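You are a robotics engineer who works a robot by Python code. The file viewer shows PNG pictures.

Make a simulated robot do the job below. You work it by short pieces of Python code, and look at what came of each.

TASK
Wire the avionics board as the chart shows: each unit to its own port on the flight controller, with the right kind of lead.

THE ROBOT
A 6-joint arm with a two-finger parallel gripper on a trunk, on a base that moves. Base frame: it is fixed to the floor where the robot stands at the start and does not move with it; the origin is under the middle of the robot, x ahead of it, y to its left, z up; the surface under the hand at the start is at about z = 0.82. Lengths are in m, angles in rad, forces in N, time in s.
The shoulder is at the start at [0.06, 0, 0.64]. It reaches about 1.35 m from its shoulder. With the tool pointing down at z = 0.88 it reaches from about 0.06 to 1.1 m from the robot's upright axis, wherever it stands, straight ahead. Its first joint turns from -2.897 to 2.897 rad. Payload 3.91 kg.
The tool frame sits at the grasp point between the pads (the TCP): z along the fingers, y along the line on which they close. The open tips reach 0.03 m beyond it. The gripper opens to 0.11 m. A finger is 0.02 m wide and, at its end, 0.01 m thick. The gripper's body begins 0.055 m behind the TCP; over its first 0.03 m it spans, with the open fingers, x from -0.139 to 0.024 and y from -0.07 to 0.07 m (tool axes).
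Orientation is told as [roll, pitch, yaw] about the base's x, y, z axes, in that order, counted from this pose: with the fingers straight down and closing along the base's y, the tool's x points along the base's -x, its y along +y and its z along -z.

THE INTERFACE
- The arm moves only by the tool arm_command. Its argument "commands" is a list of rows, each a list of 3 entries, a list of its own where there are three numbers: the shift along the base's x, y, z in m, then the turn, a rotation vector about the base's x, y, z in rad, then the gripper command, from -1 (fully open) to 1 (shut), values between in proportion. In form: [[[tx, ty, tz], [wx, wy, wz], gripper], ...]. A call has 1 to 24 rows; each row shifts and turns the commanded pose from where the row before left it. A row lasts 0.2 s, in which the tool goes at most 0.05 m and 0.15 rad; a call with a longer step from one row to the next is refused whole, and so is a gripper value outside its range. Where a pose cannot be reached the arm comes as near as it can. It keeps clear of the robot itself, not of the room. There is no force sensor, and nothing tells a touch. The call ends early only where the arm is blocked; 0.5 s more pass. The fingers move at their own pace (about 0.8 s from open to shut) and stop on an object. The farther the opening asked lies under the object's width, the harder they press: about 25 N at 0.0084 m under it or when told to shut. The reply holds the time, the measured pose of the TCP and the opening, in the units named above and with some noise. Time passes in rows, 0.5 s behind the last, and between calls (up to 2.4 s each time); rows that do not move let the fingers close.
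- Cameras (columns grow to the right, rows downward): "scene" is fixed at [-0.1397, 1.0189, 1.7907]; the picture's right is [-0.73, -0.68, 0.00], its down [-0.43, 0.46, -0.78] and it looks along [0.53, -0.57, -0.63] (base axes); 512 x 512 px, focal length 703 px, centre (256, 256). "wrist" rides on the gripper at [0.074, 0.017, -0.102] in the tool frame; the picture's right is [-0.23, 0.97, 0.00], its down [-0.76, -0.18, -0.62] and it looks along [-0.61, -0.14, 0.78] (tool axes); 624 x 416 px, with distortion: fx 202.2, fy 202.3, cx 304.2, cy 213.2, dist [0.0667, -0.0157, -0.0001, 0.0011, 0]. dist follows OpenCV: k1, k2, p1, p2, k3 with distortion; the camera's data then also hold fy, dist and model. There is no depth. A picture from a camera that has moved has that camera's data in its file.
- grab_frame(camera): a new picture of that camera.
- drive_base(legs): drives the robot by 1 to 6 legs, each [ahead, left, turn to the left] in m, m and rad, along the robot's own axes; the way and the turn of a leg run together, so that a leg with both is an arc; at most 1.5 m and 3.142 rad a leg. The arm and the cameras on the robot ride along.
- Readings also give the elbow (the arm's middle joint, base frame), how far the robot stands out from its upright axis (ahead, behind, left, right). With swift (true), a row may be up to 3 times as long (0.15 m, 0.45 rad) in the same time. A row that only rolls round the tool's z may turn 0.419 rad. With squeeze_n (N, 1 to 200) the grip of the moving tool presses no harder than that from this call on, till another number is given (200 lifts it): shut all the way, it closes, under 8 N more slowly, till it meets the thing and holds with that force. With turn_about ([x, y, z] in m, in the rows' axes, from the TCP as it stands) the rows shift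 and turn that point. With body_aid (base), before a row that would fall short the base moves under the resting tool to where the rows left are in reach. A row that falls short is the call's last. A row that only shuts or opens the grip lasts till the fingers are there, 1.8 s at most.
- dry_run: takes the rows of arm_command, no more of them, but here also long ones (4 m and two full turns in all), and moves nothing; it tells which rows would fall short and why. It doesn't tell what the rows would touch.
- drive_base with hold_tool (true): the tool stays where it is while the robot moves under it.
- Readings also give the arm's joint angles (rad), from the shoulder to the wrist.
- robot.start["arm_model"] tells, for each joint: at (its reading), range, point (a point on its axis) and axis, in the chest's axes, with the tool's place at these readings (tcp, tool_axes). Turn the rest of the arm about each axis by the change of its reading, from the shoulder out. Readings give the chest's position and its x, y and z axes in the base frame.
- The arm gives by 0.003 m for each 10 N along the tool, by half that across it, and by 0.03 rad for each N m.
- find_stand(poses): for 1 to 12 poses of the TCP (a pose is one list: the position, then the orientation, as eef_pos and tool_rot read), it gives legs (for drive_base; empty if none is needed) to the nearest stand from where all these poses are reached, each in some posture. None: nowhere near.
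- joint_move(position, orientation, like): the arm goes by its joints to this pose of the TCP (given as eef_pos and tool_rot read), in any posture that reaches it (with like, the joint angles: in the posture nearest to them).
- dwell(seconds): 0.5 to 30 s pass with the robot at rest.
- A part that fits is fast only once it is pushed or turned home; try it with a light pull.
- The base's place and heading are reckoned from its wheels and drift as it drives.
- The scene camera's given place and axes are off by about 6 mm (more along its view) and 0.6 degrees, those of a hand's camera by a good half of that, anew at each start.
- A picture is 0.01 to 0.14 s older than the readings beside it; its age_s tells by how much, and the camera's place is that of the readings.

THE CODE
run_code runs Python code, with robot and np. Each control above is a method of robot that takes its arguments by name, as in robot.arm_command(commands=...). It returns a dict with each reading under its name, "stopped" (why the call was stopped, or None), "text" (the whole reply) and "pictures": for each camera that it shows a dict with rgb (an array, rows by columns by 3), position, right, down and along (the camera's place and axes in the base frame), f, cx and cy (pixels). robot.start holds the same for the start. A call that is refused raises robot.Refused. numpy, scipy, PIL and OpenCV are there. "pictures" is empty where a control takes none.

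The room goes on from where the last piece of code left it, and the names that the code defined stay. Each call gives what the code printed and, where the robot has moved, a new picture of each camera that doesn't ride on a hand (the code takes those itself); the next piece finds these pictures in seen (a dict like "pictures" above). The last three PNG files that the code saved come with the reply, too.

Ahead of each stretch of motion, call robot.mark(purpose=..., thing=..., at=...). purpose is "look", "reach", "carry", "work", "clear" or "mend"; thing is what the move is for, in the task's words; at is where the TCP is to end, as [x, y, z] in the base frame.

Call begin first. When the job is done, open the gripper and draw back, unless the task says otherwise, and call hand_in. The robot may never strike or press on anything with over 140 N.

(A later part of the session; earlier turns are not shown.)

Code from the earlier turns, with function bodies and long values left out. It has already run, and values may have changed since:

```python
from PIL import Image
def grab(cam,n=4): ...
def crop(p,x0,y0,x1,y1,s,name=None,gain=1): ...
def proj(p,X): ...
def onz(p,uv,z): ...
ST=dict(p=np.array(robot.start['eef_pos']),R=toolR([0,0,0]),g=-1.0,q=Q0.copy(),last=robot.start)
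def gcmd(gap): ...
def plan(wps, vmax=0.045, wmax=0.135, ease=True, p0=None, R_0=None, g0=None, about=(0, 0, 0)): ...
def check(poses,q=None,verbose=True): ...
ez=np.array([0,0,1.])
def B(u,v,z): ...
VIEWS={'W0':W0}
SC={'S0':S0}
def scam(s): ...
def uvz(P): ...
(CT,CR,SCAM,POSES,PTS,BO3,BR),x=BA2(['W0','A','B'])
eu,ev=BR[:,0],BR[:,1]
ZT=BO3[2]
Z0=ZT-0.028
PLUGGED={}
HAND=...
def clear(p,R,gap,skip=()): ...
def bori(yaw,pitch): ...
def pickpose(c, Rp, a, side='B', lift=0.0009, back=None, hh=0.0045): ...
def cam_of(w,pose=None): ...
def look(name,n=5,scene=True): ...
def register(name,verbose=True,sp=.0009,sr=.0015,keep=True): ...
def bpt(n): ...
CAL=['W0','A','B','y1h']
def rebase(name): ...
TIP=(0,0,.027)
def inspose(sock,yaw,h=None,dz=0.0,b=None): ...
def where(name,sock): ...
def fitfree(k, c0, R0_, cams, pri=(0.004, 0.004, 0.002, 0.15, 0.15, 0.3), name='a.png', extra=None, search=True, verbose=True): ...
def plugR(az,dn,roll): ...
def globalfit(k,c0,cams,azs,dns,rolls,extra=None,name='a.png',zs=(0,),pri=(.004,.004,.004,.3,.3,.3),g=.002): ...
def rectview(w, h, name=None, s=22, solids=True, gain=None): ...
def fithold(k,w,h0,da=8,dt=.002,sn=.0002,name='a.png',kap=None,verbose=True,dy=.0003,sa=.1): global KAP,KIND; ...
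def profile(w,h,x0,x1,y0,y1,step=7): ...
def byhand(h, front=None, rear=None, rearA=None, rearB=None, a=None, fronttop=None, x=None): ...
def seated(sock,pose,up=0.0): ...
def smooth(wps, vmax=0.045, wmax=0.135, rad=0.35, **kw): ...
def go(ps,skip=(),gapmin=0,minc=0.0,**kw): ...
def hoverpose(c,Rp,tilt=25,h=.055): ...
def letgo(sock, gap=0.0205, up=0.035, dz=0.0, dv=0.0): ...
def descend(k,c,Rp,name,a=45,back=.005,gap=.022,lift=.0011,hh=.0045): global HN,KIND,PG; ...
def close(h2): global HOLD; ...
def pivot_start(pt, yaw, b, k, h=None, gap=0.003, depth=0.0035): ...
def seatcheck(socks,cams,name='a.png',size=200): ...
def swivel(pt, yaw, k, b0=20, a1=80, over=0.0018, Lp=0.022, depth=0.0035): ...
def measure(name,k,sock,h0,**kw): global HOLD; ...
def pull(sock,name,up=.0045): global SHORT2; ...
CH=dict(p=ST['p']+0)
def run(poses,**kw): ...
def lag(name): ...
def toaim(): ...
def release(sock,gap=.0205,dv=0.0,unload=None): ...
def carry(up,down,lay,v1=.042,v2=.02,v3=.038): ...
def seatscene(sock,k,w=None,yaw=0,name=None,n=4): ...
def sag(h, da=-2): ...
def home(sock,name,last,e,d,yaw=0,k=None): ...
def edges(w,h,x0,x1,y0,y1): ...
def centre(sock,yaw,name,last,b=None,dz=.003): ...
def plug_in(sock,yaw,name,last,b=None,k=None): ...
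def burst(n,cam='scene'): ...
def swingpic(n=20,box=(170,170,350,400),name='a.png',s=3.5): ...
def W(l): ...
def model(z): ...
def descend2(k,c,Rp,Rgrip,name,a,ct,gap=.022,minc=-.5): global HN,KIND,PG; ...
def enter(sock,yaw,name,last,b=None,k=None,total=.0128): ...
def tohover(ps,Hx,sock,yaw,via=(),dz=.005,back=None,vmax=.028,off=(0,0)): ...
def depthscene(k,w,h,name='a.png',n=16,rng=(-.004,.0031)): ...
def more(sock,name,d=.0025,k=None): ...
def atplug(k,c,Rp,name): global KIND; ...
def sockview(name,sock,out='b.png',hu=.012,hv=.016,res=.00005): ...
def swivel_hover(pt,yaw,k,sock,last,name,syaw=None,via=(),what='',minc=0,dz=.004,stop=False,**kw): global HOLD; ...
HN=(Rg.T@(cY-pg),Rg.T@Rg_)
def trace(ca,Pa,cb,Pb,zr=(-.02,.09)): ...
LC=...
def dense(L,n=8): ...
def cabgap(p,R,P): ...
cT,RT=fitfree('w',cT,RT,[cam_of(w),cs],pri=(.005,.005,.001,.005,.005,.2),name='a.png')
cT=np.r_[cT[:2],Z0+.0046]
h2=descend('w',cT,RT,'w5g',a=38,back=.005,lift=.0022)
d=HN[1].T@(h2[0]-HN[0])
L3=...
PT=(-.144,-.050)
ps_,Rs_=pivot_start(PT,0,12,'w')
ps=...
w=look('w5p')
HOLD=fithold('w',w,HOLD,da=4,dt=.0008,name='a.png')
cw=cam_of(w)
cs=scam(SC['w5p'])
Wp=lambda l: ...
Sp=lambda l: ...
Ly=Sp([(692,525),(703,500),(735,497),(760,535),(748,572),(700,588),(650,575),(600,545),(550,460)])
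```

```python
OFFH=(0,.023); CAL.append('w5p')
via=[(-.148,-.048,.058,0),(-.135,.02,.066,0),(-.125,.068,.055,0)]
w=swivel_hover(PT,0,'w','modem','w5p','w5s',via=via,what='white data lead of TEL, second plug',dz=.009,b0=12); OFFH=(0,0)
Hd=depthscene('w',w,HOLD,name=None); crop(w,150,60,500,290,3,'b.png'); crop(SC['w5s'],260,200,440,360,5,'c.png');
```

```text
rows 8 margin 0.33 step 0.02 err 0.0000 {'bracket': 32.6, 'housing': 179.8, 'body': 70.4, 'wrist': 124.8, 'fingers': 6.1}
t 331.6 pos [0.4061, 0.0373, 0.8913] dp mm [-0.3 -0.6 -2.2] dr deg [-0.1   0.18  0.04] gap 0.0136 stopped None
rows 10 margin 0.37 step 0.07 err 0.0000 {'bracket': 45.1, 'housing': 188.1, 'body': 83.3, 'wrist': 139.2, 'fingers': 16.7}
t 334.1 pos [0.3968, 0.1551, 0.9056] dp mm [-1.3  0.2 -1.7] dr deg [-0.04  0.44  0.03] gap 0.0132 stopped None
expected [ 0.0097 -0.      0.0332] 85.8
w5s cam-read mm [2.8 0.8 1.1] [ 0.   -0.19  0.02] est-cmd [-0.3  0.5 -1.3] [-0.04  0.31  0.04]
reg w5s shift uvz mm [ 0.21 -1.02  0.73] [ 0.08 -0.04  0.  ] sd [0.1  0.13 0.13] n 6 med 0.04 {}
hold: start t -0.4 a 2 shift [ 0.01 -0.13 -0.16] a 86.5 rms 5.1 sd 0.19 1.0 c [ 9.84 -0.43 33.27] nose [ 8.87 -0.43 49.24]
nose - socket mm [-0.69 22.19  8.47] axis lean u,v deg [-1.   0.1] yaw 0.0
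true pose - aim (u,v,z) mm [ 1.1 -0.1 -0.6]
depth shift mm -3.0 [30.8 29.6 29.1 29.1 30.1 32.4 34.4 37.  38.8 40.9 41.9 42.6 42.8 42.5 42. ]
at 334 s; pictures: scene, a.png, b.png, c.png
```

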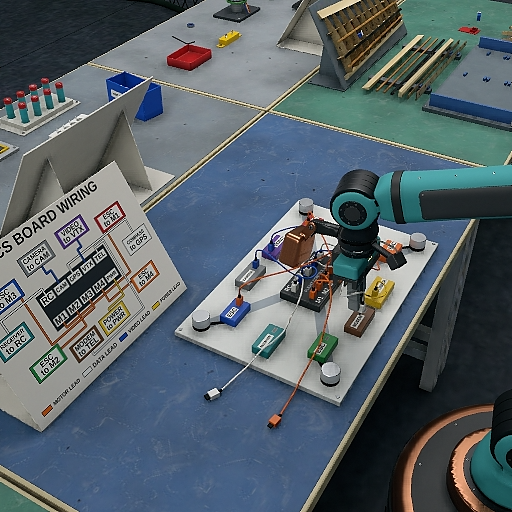

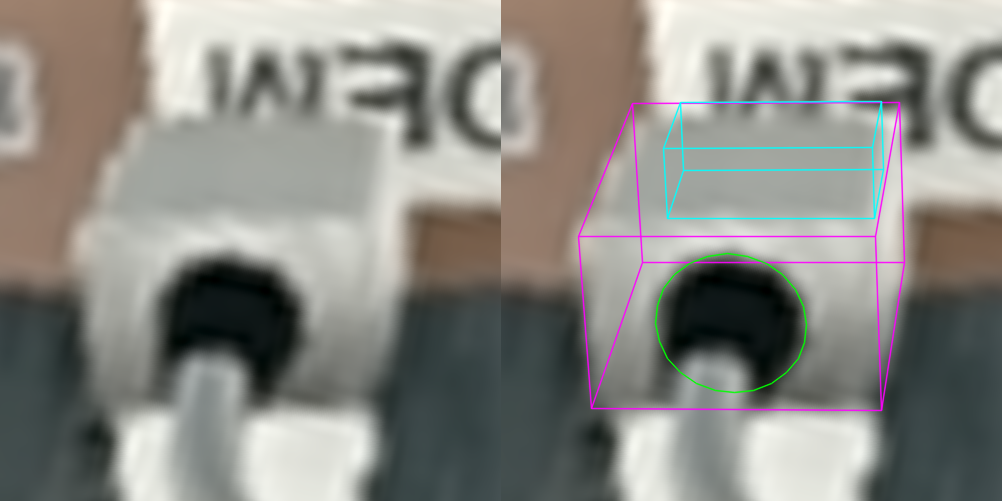

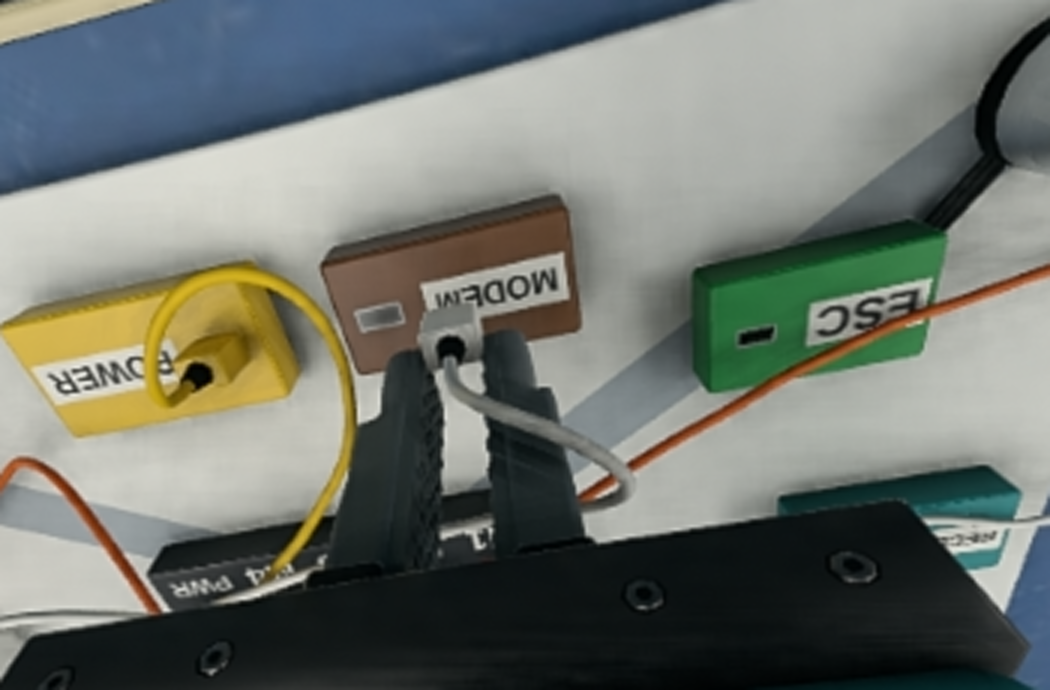

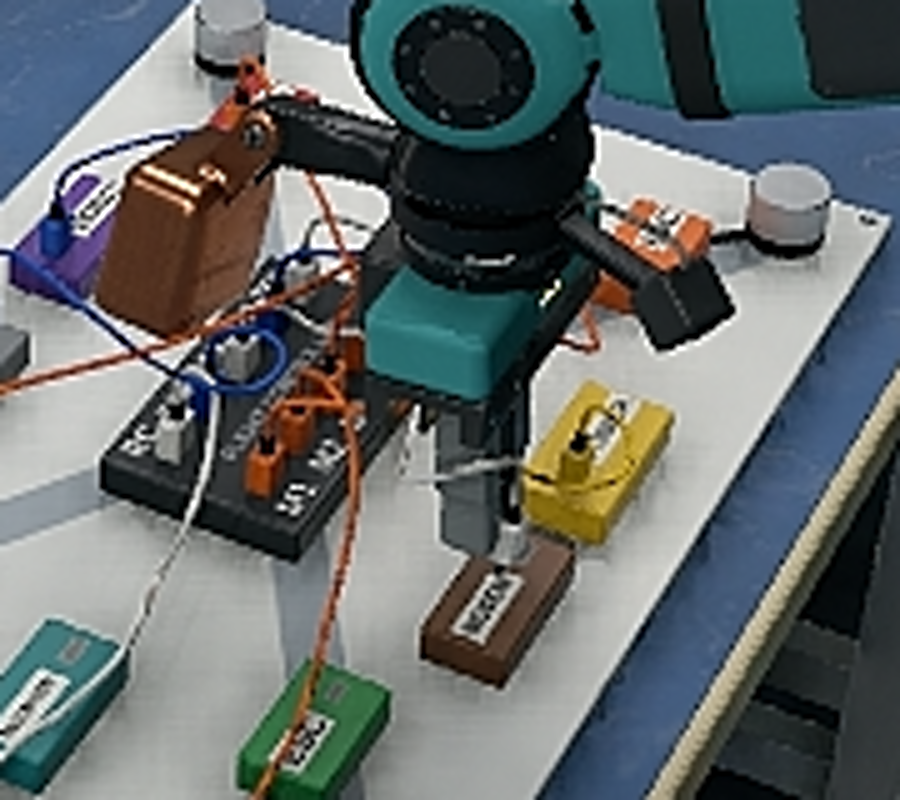

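```python
profile(w,HOLD,140,200,95,260,5); profile(w,HOLD,310,360,95,430,6)
Hb=byhand(HOLD,front=120,rear=320); Hd=depthscene('w',w,Hb,name='c.png',rng=(-.005,.0021)); rectview(w,Hb,'a.png');
```

```text
x 140 200 95:156/14 100:156/13 105:152/12 110:143/11 115:132/10 120:120/9 125:113/7 130:111/6 135:111/6 140:112/6 145:113/5 150:114/5 155:114/5 160:114/5 165:114/5 170:114/5 175:114/5 180:114/4 185:114/4 190:114/4 195:113/4 200:113/5 205:113/5 210:117/5 215:124/5 220:131/5 225:138/5 230:143/5 235:148/6 240:153/6 245:153/6 250:149/6 255:138/5
x 310 360 95:107/6 101:107/6 107:118/6 113:122/6 119:117/6 125:111/6 131:111/6 137:111/6 143:112/6 149:112/6 155:113/6 161:113/6 167:114/5 173:115/5 179:115/5 185:115/5 191:114/5 197:114/5 203:114/5 209:117/5 215:128/5 221:142/6 227:151/6 233:154/6 239:152/6 245:150/6 251:148/6 257:146/6 263:143/6 269:140/6 275:137/6 281:134/6 287:131/6 293:128/6 299:124/6 305:120/5 311:115/5 317:109/5 323:104/5 329:99/5 335:93/5 341:88/5 347:85/4 353:84/4 359:82/4 365:79/4 371:76/4 377:73/4 383:70/4 389:66/4 395:66/4 401:73/4 407:94/5 413:126/5 419:155/5 425:172/6
by hand: a 82.6 c [ 9.42 -0.44 33.24] nose [ 7.37 -0.44 49.11] res [-0.  -0.   0.  -0.1]
depth shift mm -3.0 [34.5 32.7 30.8 29.3 28.2 28.4 29.5 31.3 34.  36.4 38.6 40.3 41.4 42.3 42.1]
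at 334 s; pictures: c.png, a.png
```

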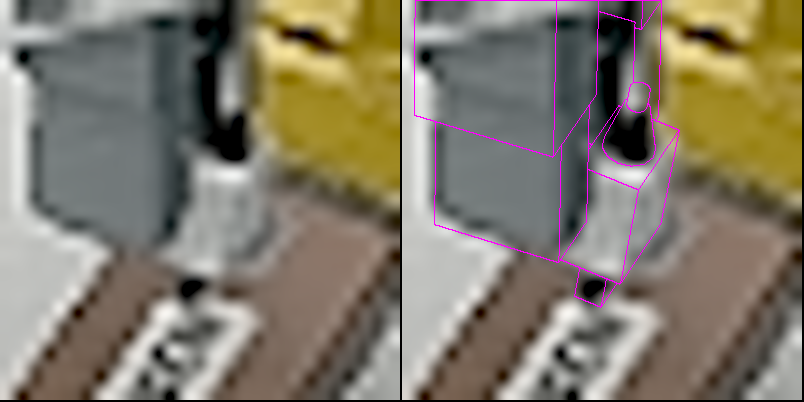

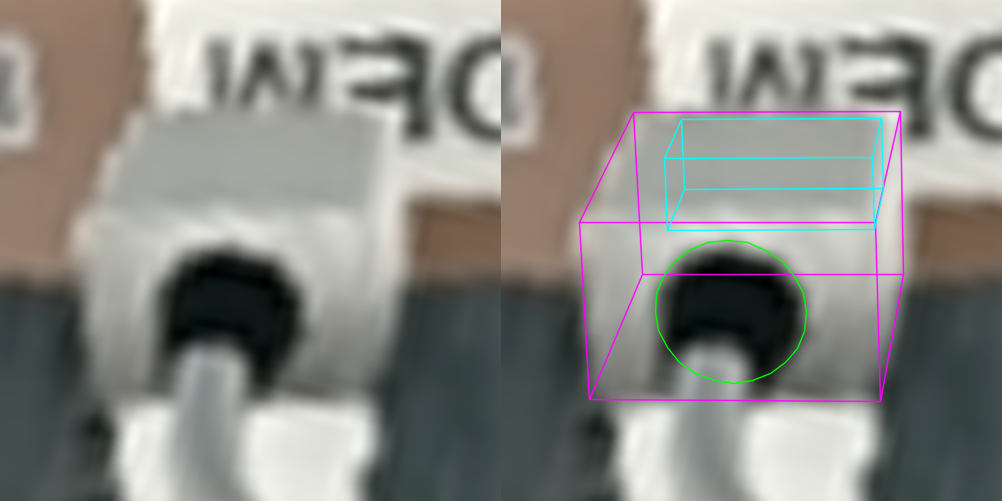

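```python
Hb=byhand(HOLD,front=115,rear=320); r=Hb[0]-CT; r/=np.linalg.norm(r); HOLD=(Hb[0]-r*.002+[0,.0001,0],Hb[1]); where('w5s','modem'); CAL.append('w5s')
rebase('w5s'); p4,R4=inspose('modem',0,dz=.004); p4=p4-ev*.0004; go(plan([(p4+ez*.002+ev*.009,R4,1.0),(p4,R4,1.0)],vmax=.014,ease=False),gapmin=.013,squeeze_n=200)
w=look('w5ic',n=4,scene=False); register('w5ic'); e=where('w5ic','modem'); lag('w5ic'); rectview(w,HOLD,'a.png'); sockview('w5ic','modem');
```

```text
by hand: a 83.6 c [ 9.57 -0.44 33.25] nose [ 7.78 -0.44 49.15] res [-0.  -0.   0.  -0.1]
nose - socket mm [-0.34 22.51 10.31] axis lean u,v deg [2.  0.1] yaw 0.0
rows 2 margin 0.38 step 0.03 err 0.0000 {'bracket': 57.2, 'housing': 180.1, 'body': 76.7, 'wrist': 171.4, 'fingers': 19.6}
t 335.1 pos [0.4033, 0.1324, 0.898] dp mm [-1.6 -0.1 -1.9] dr deg [-0.1  -0.08  0.05] gap 0.0132 stopped None
w5ic cam-read mm [1.  0.9 1.3] [ 0.15  0.07 -0.01] est-cmd [-1.3  0.2 -1.5] [ 0.01 -0.03  0.04]
reg w5ic shift uvz mm [ 0.58 -1.14  0.8 ] [-0.   -0.01  0.01] sd [0.09 0.24 0.13] n 4 med 0.08 {'LgESC': 0.1, 'LoESC': 0.1, 'gESC': 0.1, 'oESC': 0.1}
nose - socket mm [-0.68 -1.11  3.3 ] axis lean u,v deg [0. 0.] yaw 0.0
true pose - aim (u,v,z) mm [ 0.5 -0.8 -1.3]
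at 335 s; pictures: scene, a.png, b.png
```

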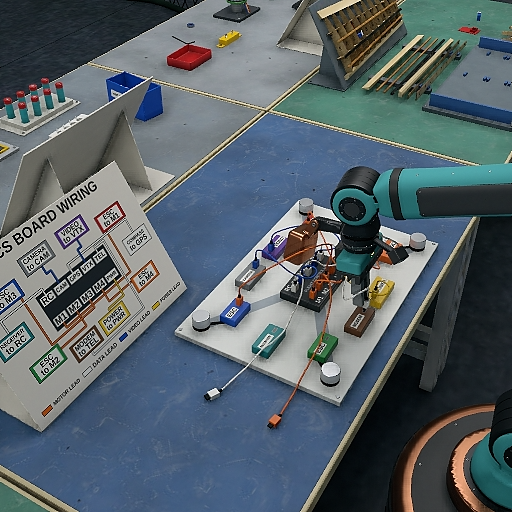

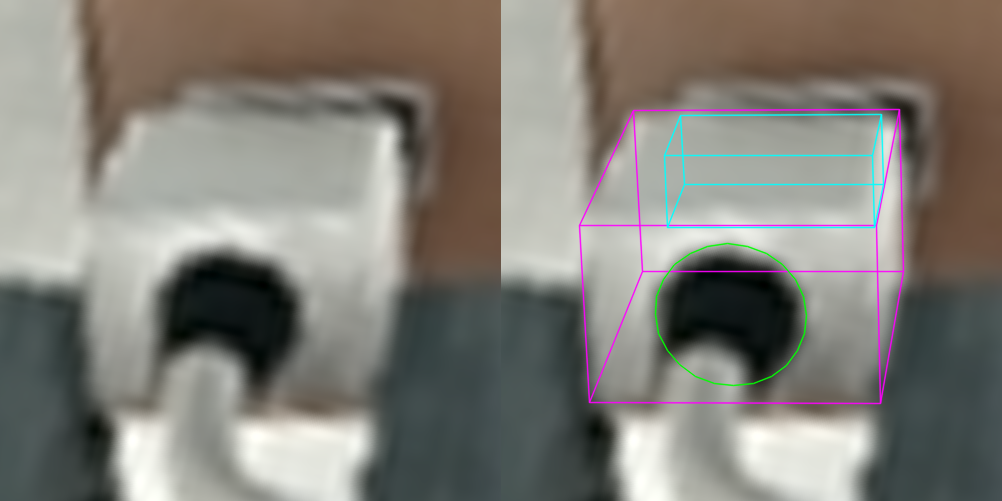

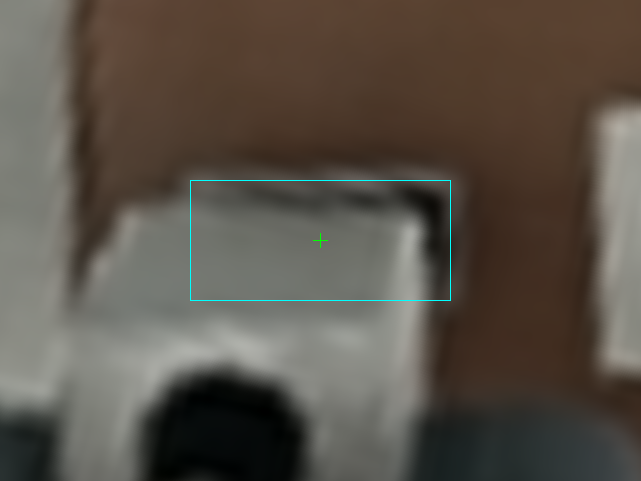

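```python
ok=enter('modem',0,'w5i','w5ic',total=.0135); print(ok)
if ok: rectview(VIEWS['w5iu'],HOLD,'a.png')
```

```text
t 336.3 pos [0.4049, 0.1354, 0.8924] dp mm [0.1 2.5 3. ] dr deg [0.01 0.23 0.03] gap 0.0132 stopped None
w5it cam-read mm [ 0.2 -0.9 -0.7] [ 0.08  0.03 -0.02] est-cmd [0.2 2.2 2.7] [0.06 0.25 0.01]
reg w5it shift uvz mm [-0.81 -2.    0.37] [-0.05 -0.01  0.04] sd [0.09 0.24 0.13] n 4 med 0.07 {'LgESC': 0.1, 'LoESC': 0.1, 'gESC': 0.1, 'oESC': 0.1}
nose - socket mm [-0.46  0.11 -3.36] axis lean u,v deg [-0.2  0.1] yaw 0.0
true pose - aim (u,v,z) mm [ 0.3 -0.7  1.8]
plug shift in the fingers px [0.03 0.03 0.88]
t 337.0 pos [0.405, 0.1334, 0.8874] dp mm [0.2 0.5 5. ] dr deg [0.01 0.23 0.03] gap 0.0132 stopped None
w5iu cam-read mm [-0.5  0.9  2.2] [ 0.15 -0.02  0.01] est-cmd [0.  0.8 5.7] [0.11 0.22 0.03]
reg w5iu shift uvz mm [-0.26 -1.07  0.15] [-0.02 -0.    0.01] sd [0.08 0.24 0.13] n 4 med 0.12 {'LgESC': 0.1, 'LoESC': 0.1, 'gESC': 0.1, 'oESC': 0.1}
nose - socket mm [-0.31 -0.18 -7.57] axis lean u,v deg [-0.2  0.1] yaw 0.0
true pose - aim (u,v,z) mm [ 0.4 -1.   4.6]
pressing mm 5.9 plug shift px [0.05 0.12 0.85]
modem scene: above seat -0.5 mm [29. 23. 22. 29. 34. 35. 36. 37.]
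True
at 337 s; pictures: scene, a.png
```

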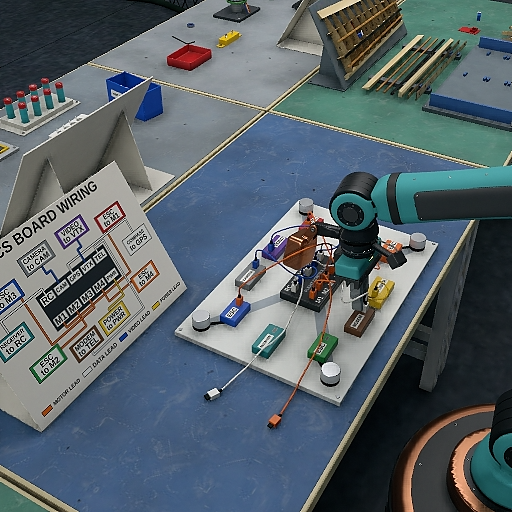

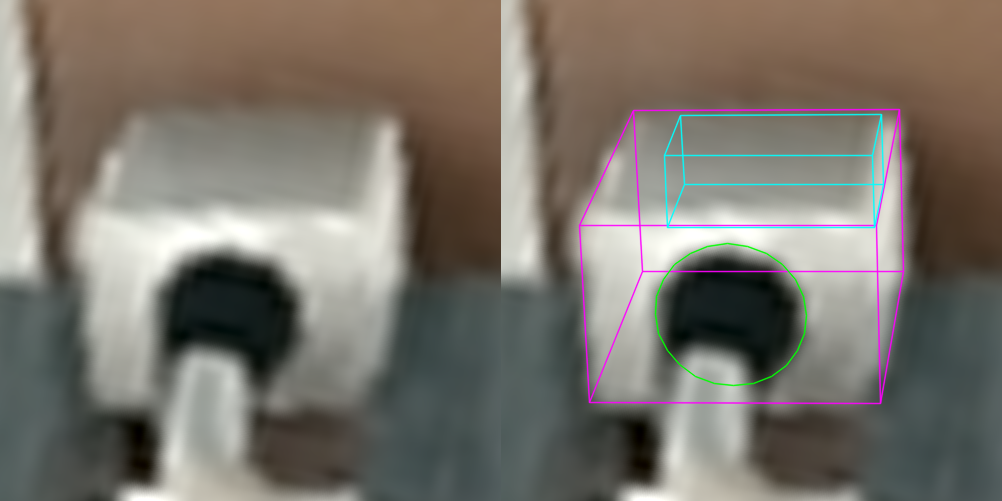

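```python
PLUGGED['modem']='w'
s_,_=grab('scene',8); cs=scam(s_); w=VIEWS['w5iu']; cw=cam_of(w)
crop(cs,220,200,420,360,6,'c.png')
P=onz(cs,np.array([[274.,421.5]]),Z0+.0045)[0]; print(uvz(P),proj(cw,P))
cG,RG=globalfit('o',P,[cs,cam_of(VIEWS['b3h'])],np.arange(70,110,10),[0],[0],name='a.png',pri=(.005,.005,.001,.05,.05,.3))
P=onz(cs,np.array([[212.,395.]]),Z0+.0045)[0]; print(uvz(P))
cR,RR_=globalfit('w',P,[cs,cam_of(VIEWS['o5iu'])],np.arange(50,100,10),[0],[0],name='b.png',pri=(.005,.005,.001,.05,.05,.3))
for c,R in ((cG,RG),(cR,RR_)):
  for a in (45,42,40,38):
    pg,Rg=pickpose(c,R,a,lift=.002,back=.005); q=uvz(pg+HAND['housing']@Rg.T); print(a,clear(pg,Rg,.022),(q.min(0)-[0,0,ZT]).round(3),(q.max(0)-[0,0,ZT]).round(3),round(check([(pg,Rg,0)],verbose=False)[1],2))
```

```text
[-0.0942  0.3478  0.8243] [704.8705 109.6846]
free o uv [-93.6 345.5] above board -7.3 table 4.7 az 82.4 nose down 0.5 roll -0.4 rms 5.2 sd [0.08 0.13 0.09] [0.7 0.4 0.4]
[0.0279 0.3519 0.8243]
Traceback (most recent call last):
  File "code41", line 5, in globalfit
    wins=[Win(c,S0_+[box_(BR,c0,np.full(3,.008),'B')],c0,grow=4,ss=2,rad=.026) for c in cams]
          ~~~^^^^^^^^^^^^^^^^^^^^^^^^^^^^^^^^^^^^^^^^^^^^^^^^^^^^^^^^^^^^^^^^^
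  File "code48", line 7, in _init
    Win._i0(s,*a,**k); s.raw=s.img; s.img=(s.img@CM.T)*np.array([LUMW,1.3,1.3] if LUMW<1 else [1,1,1],np.float32)
    ~~~~~~~^^^^^^^^^^
  File "code16", line 42, in __init__
    yy,xx=np.mgrid[:s.h,:s.w]; s.xx=(xx/s.w-.5).astype(np.float32); s.yy=(yy/s.h-.5).astype(np.float32); s.setmask(solids)
                                                                                                         ~~~~~~~~~^^^^^^^^
  File "code23", line 7, in _setmask
    yy,xx=np.nonzero(s.m); ang=np.arctan2(yy-yy.mean(),xx-xx.mean()); K=s.K
          ~~~~~~~~~~^^^^^
ValueError: Calling nonzero on 0d arrays is not allowed. Use np.atleast_1d(scalar).nonzero() instead. If the context of this error is of the form `arr[nonzero(cond)]`, just use `arr[cond]`.
at 337 s; pictures: c.png, a.png
```

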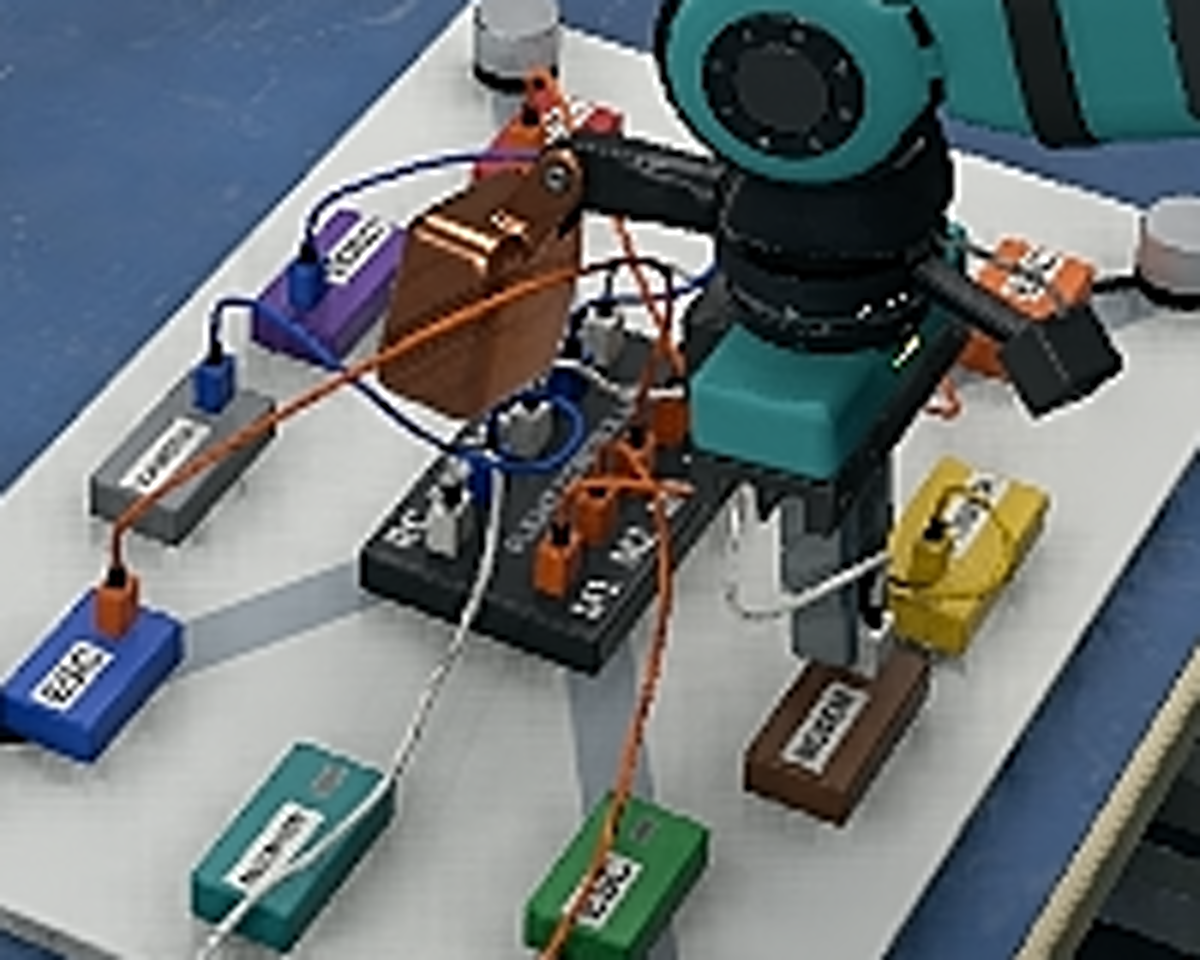

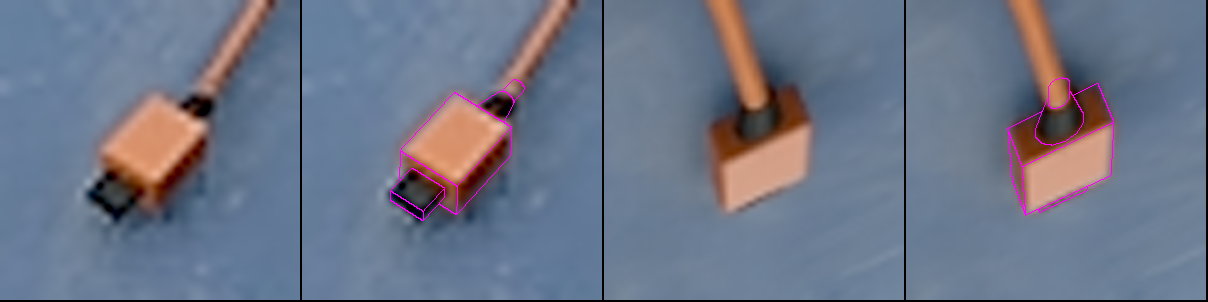

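```python
cR,RR_=globalfit('w',P,[cs,cam_of(VIEWS['o5p'])],np.arange(50,100,10),[0],[0],name='b.png',pri=(.005,.005,.001,.05,.05,.3))
for c,R in ((cG,RG),(cR,RR_)):
  for a in (45,42,40,38):
    pg,Rg=pickpose(c,R,a,lift=.002,back=.005); q=uvz(pg+HAND['housing']@Rg.T); print(a,clear(pg,Rg,.022),(q.min(0)-[0,0,ZT]).round(3),(q.max(0)-[0,0,ZT]).round(3),round(check([(pg,Rg,0)],verbose=False)[1],2))
```

```text
free w uv [ 28.1 348.6] above board -7.3 table 4.7 az 63.3 nose down 0.3 roll -0.6 rms 6.2 sd [0.03 0.07 0.08] [0.3 0.2 0.2]
45 {'bracket': 136.2, 'housing': 6.1, 'body': 42.5, 'wrist': 45.2, 'fingers': 2.2} [-0.148  0.178  0.006] [-0.117  0.205  0.034] 0.25
42 {'bracket': 134.6, 'housing': 7.0, 'body': 48.9, 'wrist': 51.9, 'fingers': 2.2} [-0.148  0.18   0.013] [-0.117  0.208  0.043] 0.27
40 {'bracket': 133.3, 'housing': 11.1, 'body': 54.2, 'wrist': 56.3, 'fingers': 2.2} [-0.148  0.182  0.018] [-0.116  0.211  0.048] 0.28
38 {'bracket': 131.9, 'housing': 16.0, 'body': 59.5, 'wrist': 60.5, 'fingers': 2.2} [-0.148  0.183  0.023] [-0.116  0.213  0.053] 0.29
45 {'bracket': 136.2, 'housing': 23.9, 'body': 40.1, 'wrist': 54.3, 'fingers': 2.2} [-0.077  0.201  0.006] [-0.042  0.231  0.035] 0.36
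42 {'bracket': 134.7, 'housing': 31.5, 'body': 43.7, 'wrist': 61.0, 'fingers': 2.2} [-0.076  0.203  0.013] [-0.041  0.234  0.043] 0.38
40 {'bracket': 133.4, 'housing': 36.5, 'body': 46.0, 'wrist': 65.3, 'fingers': 2.2} [-0.075  0.204  0.018] [-0.04   0.236  0.048] 0.4
38 {'bracket': 132.0, 'housing': 41.4, 'body': 48.3, 'wrist': 69.5, 'fingers': 2.2} [-0.074  0.206  0.023] [-0.039  0.238  0.054] 0.41
at 337 s; pictures: b.png
```

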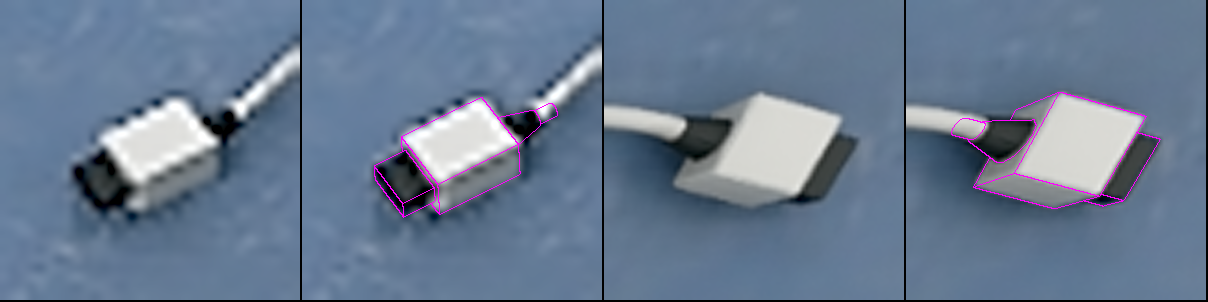

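```python
cG=np.r_[cG[:2],Z0+.0046]; RG=plugR(82.4,0,0); ph,Rh=hoverpose(cG,RG,tilt=27,h=.045)
p0,R_0=release('modem',gap=.0205,unload=.005,dv=0.0)
robot.mark(purpose='reach',thing='orange motor lead of M2, second plug for the green ESC',at=(cG+ez*.025).tolist())
ps=smooth([(p0+ez*.095,bori(0,2),None),(B(-.115,.22,.99),bori(50,-14),gcmd(.023)),(ph,Rh,gcmd(.023))],about=TIP,wmax=.145)
print([cabgap(p,R,dense(L3[[0,1,2,3,5]]))['bracket'] for p,R,g in ps])
go(ps,skip=('modem',))
w=look('o7h'); register('o7h'); lag('o7h')
cG,RG=fitfree('o',cG,RG,[cam_of(w),cs],pri=(.005,.005,.001,.005,.005,.2),name='a.png')
s_,_=grab('scene',6); cs=scam(s_); crop(cs,220,200,420,360,5,'c.png');
```

```text
t 338.1 pos [0.4047, 0.1324, 0.9009] dp mm [ 0.5 -1.1 -0.8] dr deg [ 0.09 -0.4   0.03] gap 0.0211 stopped None
[-11, 35, 70, 76, 90, 115, 145, 176, 205, 232, 257, 276, 292, 300]
rows 14 margin 0.41 step 0.17 err 0.0000 {'bracket': 66.6, 'housing': 84.9, 'body': 85.3, 'wrist': 138.3, 'fingers': 28.3}
t 342.0 pos [0.3583, 0.4195, 0.8961] dp mm [ 0.8 -2.9 -1. ] dr deg [ 0.03  0.21 -0.39] gap 0.022 stopped None
o7h cam-read mm [ 0.8  2.9 -1.5] [ 0.07 -0.03  0.03] est-cmd [ 1.  -1.9 -1.5] [ 0.08  0.19 -0.37]
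no features
true pose - aim (u,v,z) mm [ 0.6 -2.  -1.5]
free o uv [-94.4 346.5] above board -6.3 table 5.7 az 82.5 nose down 0.3 roll 0.1 rms 5.3 sd [0.07 0.1  0.1 ] [0.3 0.2 0.4]
at 342 s; pictures: scene, a.png, c.png
```

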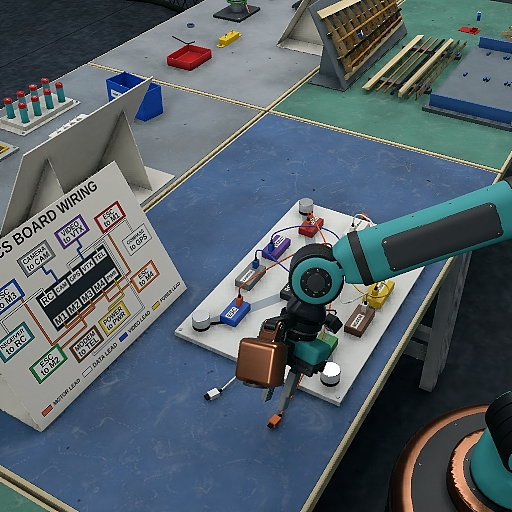

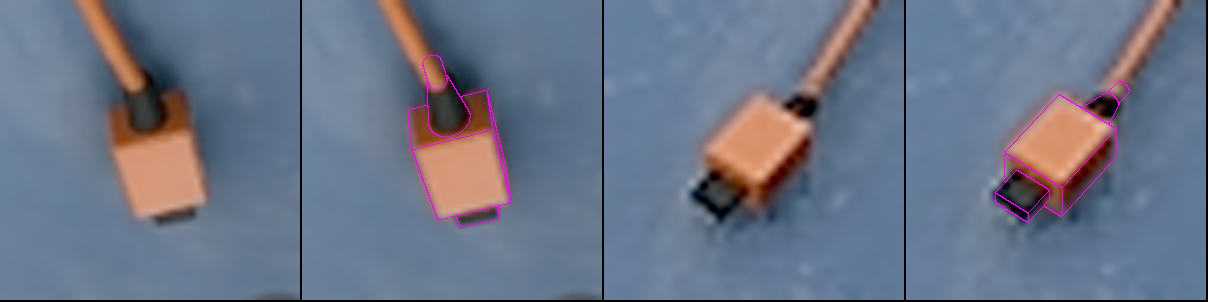

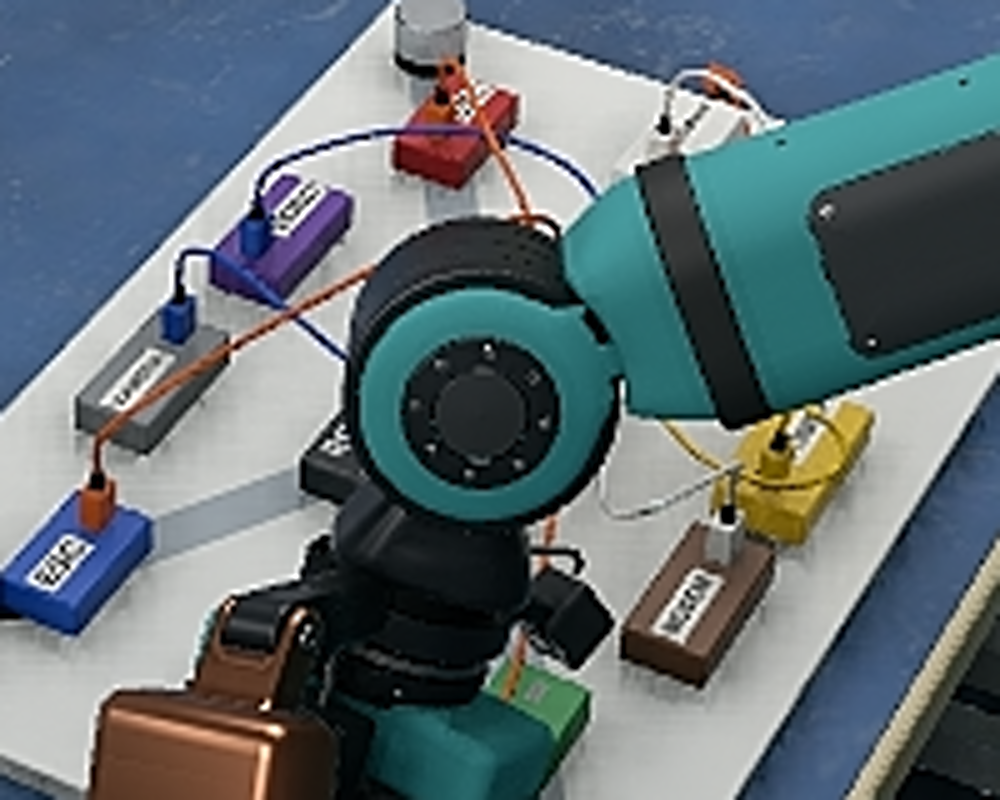

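```python
seatcheck(['modem'],[cs],name=None)
cG=np.r_[cG[:2],Z0+.0053]
rebase('o7h'); ST['p']=ST['p']*.7+CH['p']*.3; h2=descend('o',cG,RG,'o7g',a=39,back=.005,lift=.002); lag('o7g'); Image.open('a.png').resize((668,334)).save('b.png')
d=HN[1].T@(h2[0]-HN[0]); assert np.abs(d).max()<.0028
close(h2); w=look('o7c',n=3,scene=False); print(w['gap']); HOLD=fithold('o',w,HOLD,da=0,dt=.0012,name='a.png',sn=.0001); toaim()
```

```text
modem above seat mm -0.04 rms 8.7; 
rows 4 margin 0.29 step 0.12 err 0.0000 {'bracket': 133.3, 'housing': 14.2, 'body': 58.8, 'wrist': 59.0, 'fingers': 2.8}
t 343.3 pos [0.3565, 0.4159, 0.8513] dp mm [-0.7 -0.5 -0.6] dr deg [-0.1  -0.01 -0.06] gap 0.022 stopped None
o7g cam-read mm [ 0.1  0.9 -0.3] [ 0.04  0.06 -0.04] est-cmd [-0.6 -0.2 -0.7] [-0.07  0.03 -0.08]
plug off its planned place (along, across, up) mm [ 0.3  -0.37  1.51]
true pose - aim (u,v,z) mm [-0.2 -1.5 -1.8]
t 343.8 pos [0.3566, 0.4154, 0.8513] dp mm [-1.  -1.  -0.6] dr deg [ 0.16 -0.34 -0.  ] gap 0.013 stopped None
o7c cam-read mm [-0.4  0.4 -0.1] [ 0.05  0.13 -0.03] est-cmd [-1.1 -0.9 -0.7] [ 0.2  -0.25 -0.02]
0.013
hold: start t 0.0 a 0 shift [ 0.01  0.39 -0.27] a 39.9 rms 4.2 sd 0.1 0.5 c [ 3.02  0.09 30.44] nose [-9.25  0.09 40.72]
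at 344 s; pictures: scene, b.png, a.png
```

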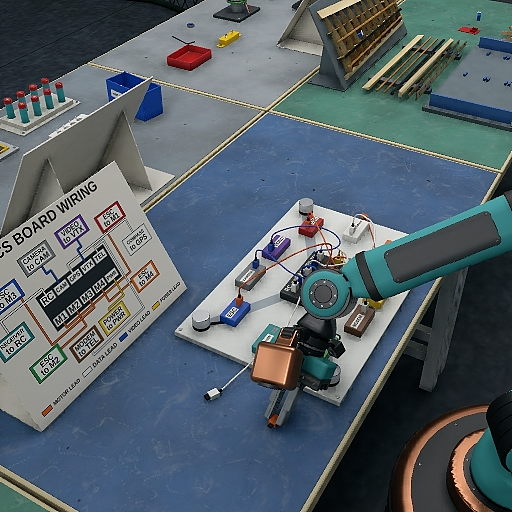

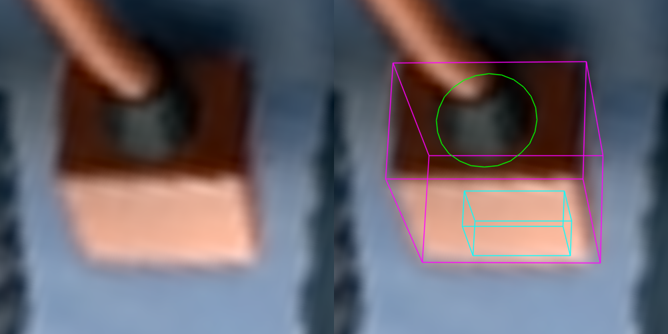

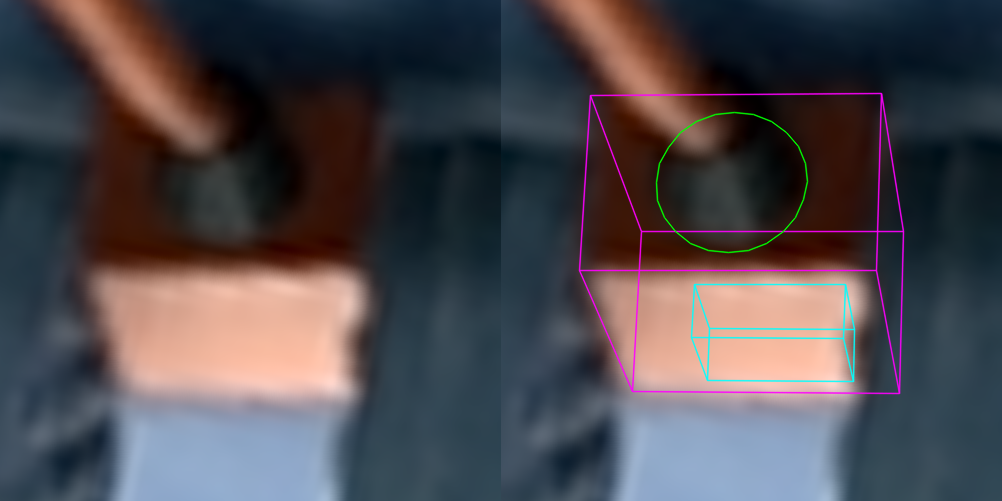

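```python
PT=(-.112,.160); ps_,Rs_=pivot_start(PT,0,16,'o')
ps=carry([(-.096,.335,.878,77,-29),(-.112,.245,.925,40,-6),(ps_+ez*.042+ev*.012-eu*.002,bori(5,12)),(ps_+ez*.016,Rs_)],[],[],v1=.036)
print([min(cabgap(p,R,dense(L3[[0,1,2,3,5]])).values()) for p,R,g in ps])
robot.mark(purpose='carry',thing='orange motor lead of M2, second plug to the green ESC',at=(ps_+ez*.016).tolist())
go(ps,gapmin=.014); w=look('o7p'); M=register('o7p'); lag('o7p')
HOLD=fithold('o',w,HOLD,da=4,dt=.0008,name='a.png'); crop(w,50,0,624,330,2,'b.png'); crop(SC['o7p'],230,240,410,400,5,'c.png');
```

```text
[112, 138, 145, 148, 143, 137, 132, 126, 113, 99, 88, 81, 68, 54]
rows 14 margin 0.32 step 0.26 err 0.0000 {'bracket': 67.2, 'housing': 22.7, 'body': 66.9, 'wrist': 68.0, 'fingers': 9.5}
t 347.1 pos [0.377, 0.2466, 0.9012] dp mm [ 0.1  0.3 -2.4] dr deg [ 0.19 -0.09  0.22] gap 0.0129 stopped None
o7p cam-read mm [0.5 0.2 0.7] [-0.12 -0.1  -0.04] est-cmd [ 0.3  0.3 -2.2] [ 0.1  -0.16  0.19]
reg o7p shift uvz mm [ 0.25 -0.95  0.42] [-0.01 -0.    0.04] sd [0.22 0.23 0.52] n 2 med 0.02 {'Lmodem': 0.0, 'oESC': 0.0}
true pose - aim (u,v,z) mm [ 0.6 -0.7 -1.7]
hold: start t 0.0 a -2 shift [ 0.06  0.29 -0.14] a 38.7 rms 4.2 sd 0.11 0.7 c [ 3.07 -0.01 30.59] nose [-9.43 -0.01 40.58]
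at 347 s; pictures: scene, a.png, b.png, c.png
```

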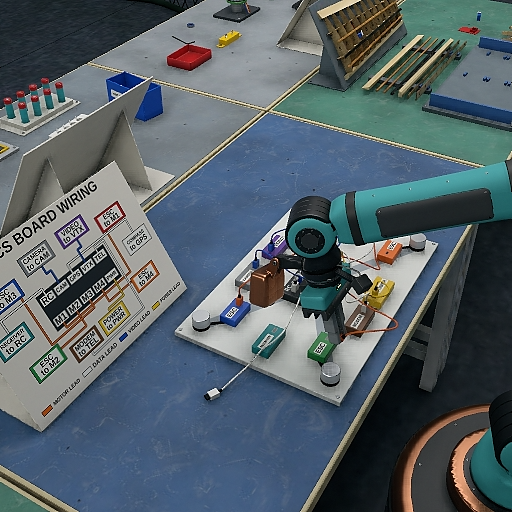

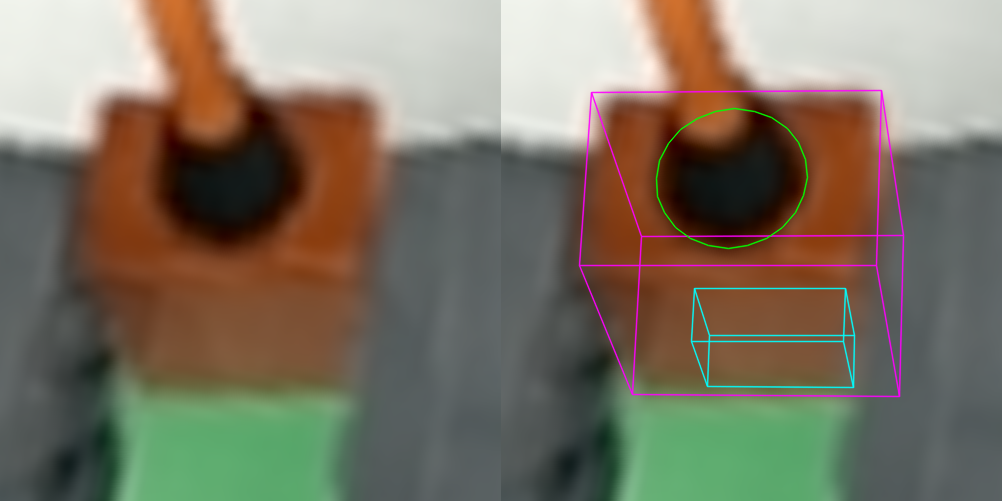

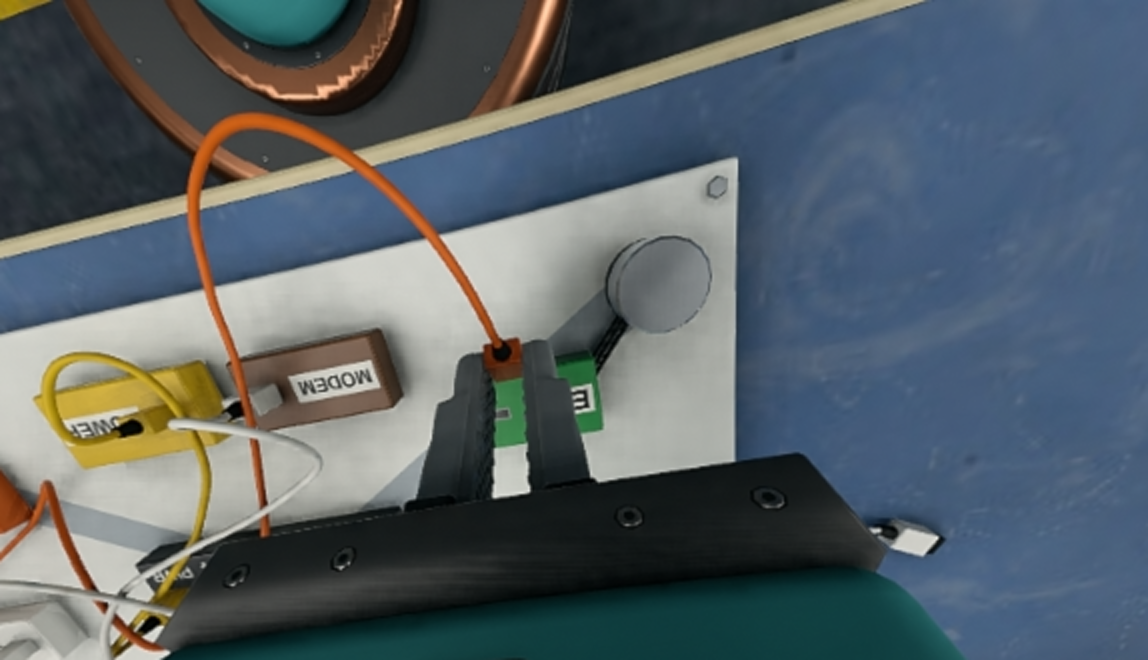

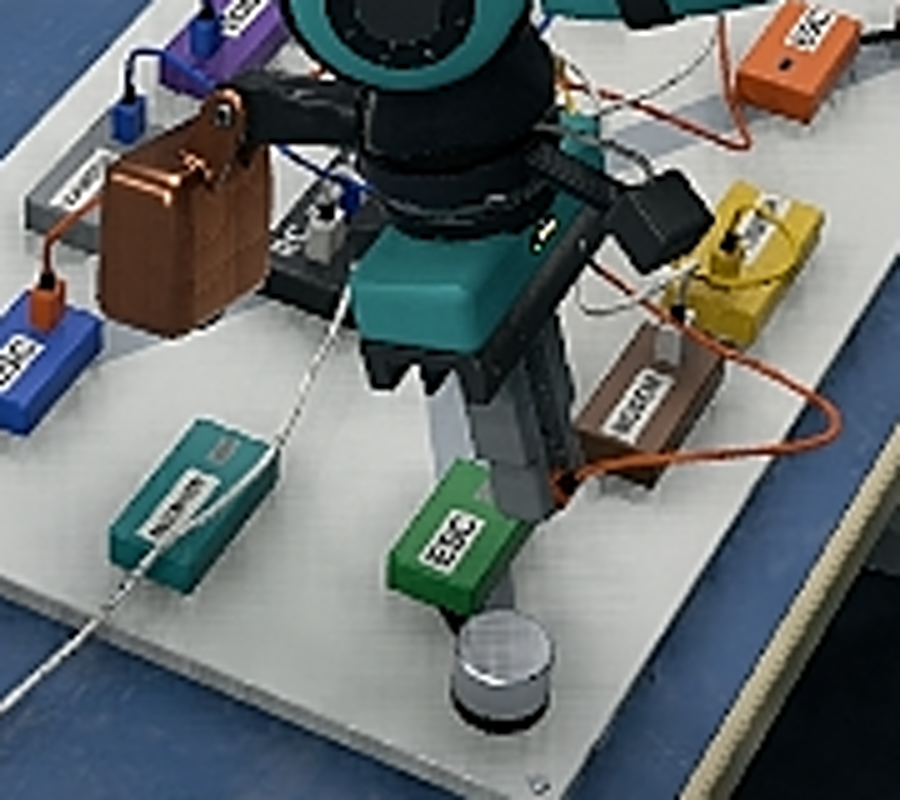

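```python
OFFH=(.0005,.0003)
w=swivel_hover(PT,0,'o','gESC','o7p','o7s',what='orange motor lead of M2, second plug',dz=.0065,b0=16); OFFH=(0,0)
Hd=depthscene('o',w,HOLD,name='c.png'); sockview('o7s','gESC'); profile(w,HOLD,140,190,85,260,5); profile(w,HOLD,310,360,380,430,5)
```

```text
rows 8 margin 0.44 step 0.02 err 0.0000 {'bracket': 51.2, 'housing': 171.7, 'body': 84.9, 'wrist': 158.1, 'fingers': 6.2}
t 349.1 pos [0.3911, 0.2493, 0.8928] dp mm [ 0.1 -0.2 -0.6] dr deg [-0.19  0.34 -0.35] gap 0.0135 stopped None
rows 2 margin 0.45 step 0.09 err 0.0000 {'bracket': 75.1, 'housing': 175.7, 'body': 99.7, 'wrist': 171.8, 'fingers': 16.7}
t 350.0 pos [0.4075, 0.2407, 0.9053] dp mm [-0.8 -0.7  0.7] dr deg [-0.18  0.   -0.47] gap 0.0127 stopped None
expected [ 0.0078 -0.      0.0329] 85.80000000000001
o7s cam-read mm [ 0.6  0.6 -1.3] [0.09 0.01 0.17] est-cmd [-0.6 -0.5  0.3] [-0.11  0.01 -0.35]
reg o7s shift uvz mm [ 0.02 -0.98  0.62] [ 0.01 -0.05 -0.  ] sd [0.19 0.2  0.37] n 4 med 0.16 {'Lmodem': 0.1, 'TM1': 0.2, 'TM2': 0.1, 'TM4': 0.2}
hold: start t -1.2 a 4 shift [-0.    0.17 -1.15] a 90.4 rms 4.8 sd 0.14 0.9 c [ 8.96 -0.13 32.97] nose [ 9.08 -0.13 48.97]
nose - socket mm [-2.68 -1.2   7.47] axis lean u,v deg [-4.6 -0.1] yaw -0.4
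true pose - aim (u,v,z) mm [-0.  -2.  -0.8]
depth shift mm 0.0 [30.2 29.9 29.4 28.7 28.1 27.7 27.4 27.2 26.9 26.9 27.1 27.  27.1 27.1 27. ]
x 140 190 85:75/57 90:75/55 95:75/53 100:75/50 105:75/44 110:75/41 115:75/40 120:75/38 125:75/36 130:74/35 135:73/43 140:73/49 145:73/55 150:73/59 155:74/61 160:74/63 165:74/65 170:74/65 175:75/66 180:75/66 185:75/66 190:75/66 195:75/67 200:75/68 205:75/69 210:75/72 215:75/74 220:73/78 225:70/82 230:67/86 235:65/89 240:65/92 245:68/93 250:73/93 255:78/91
x 310 360 380:22/29 385:21/27 390:19/24 395:16/21 400:13/19 405:18/16 410:31/13 415:54/10 420:88/8 425:128/6
at 350 s; pictures: scene, a.png, c.png, b.png
```

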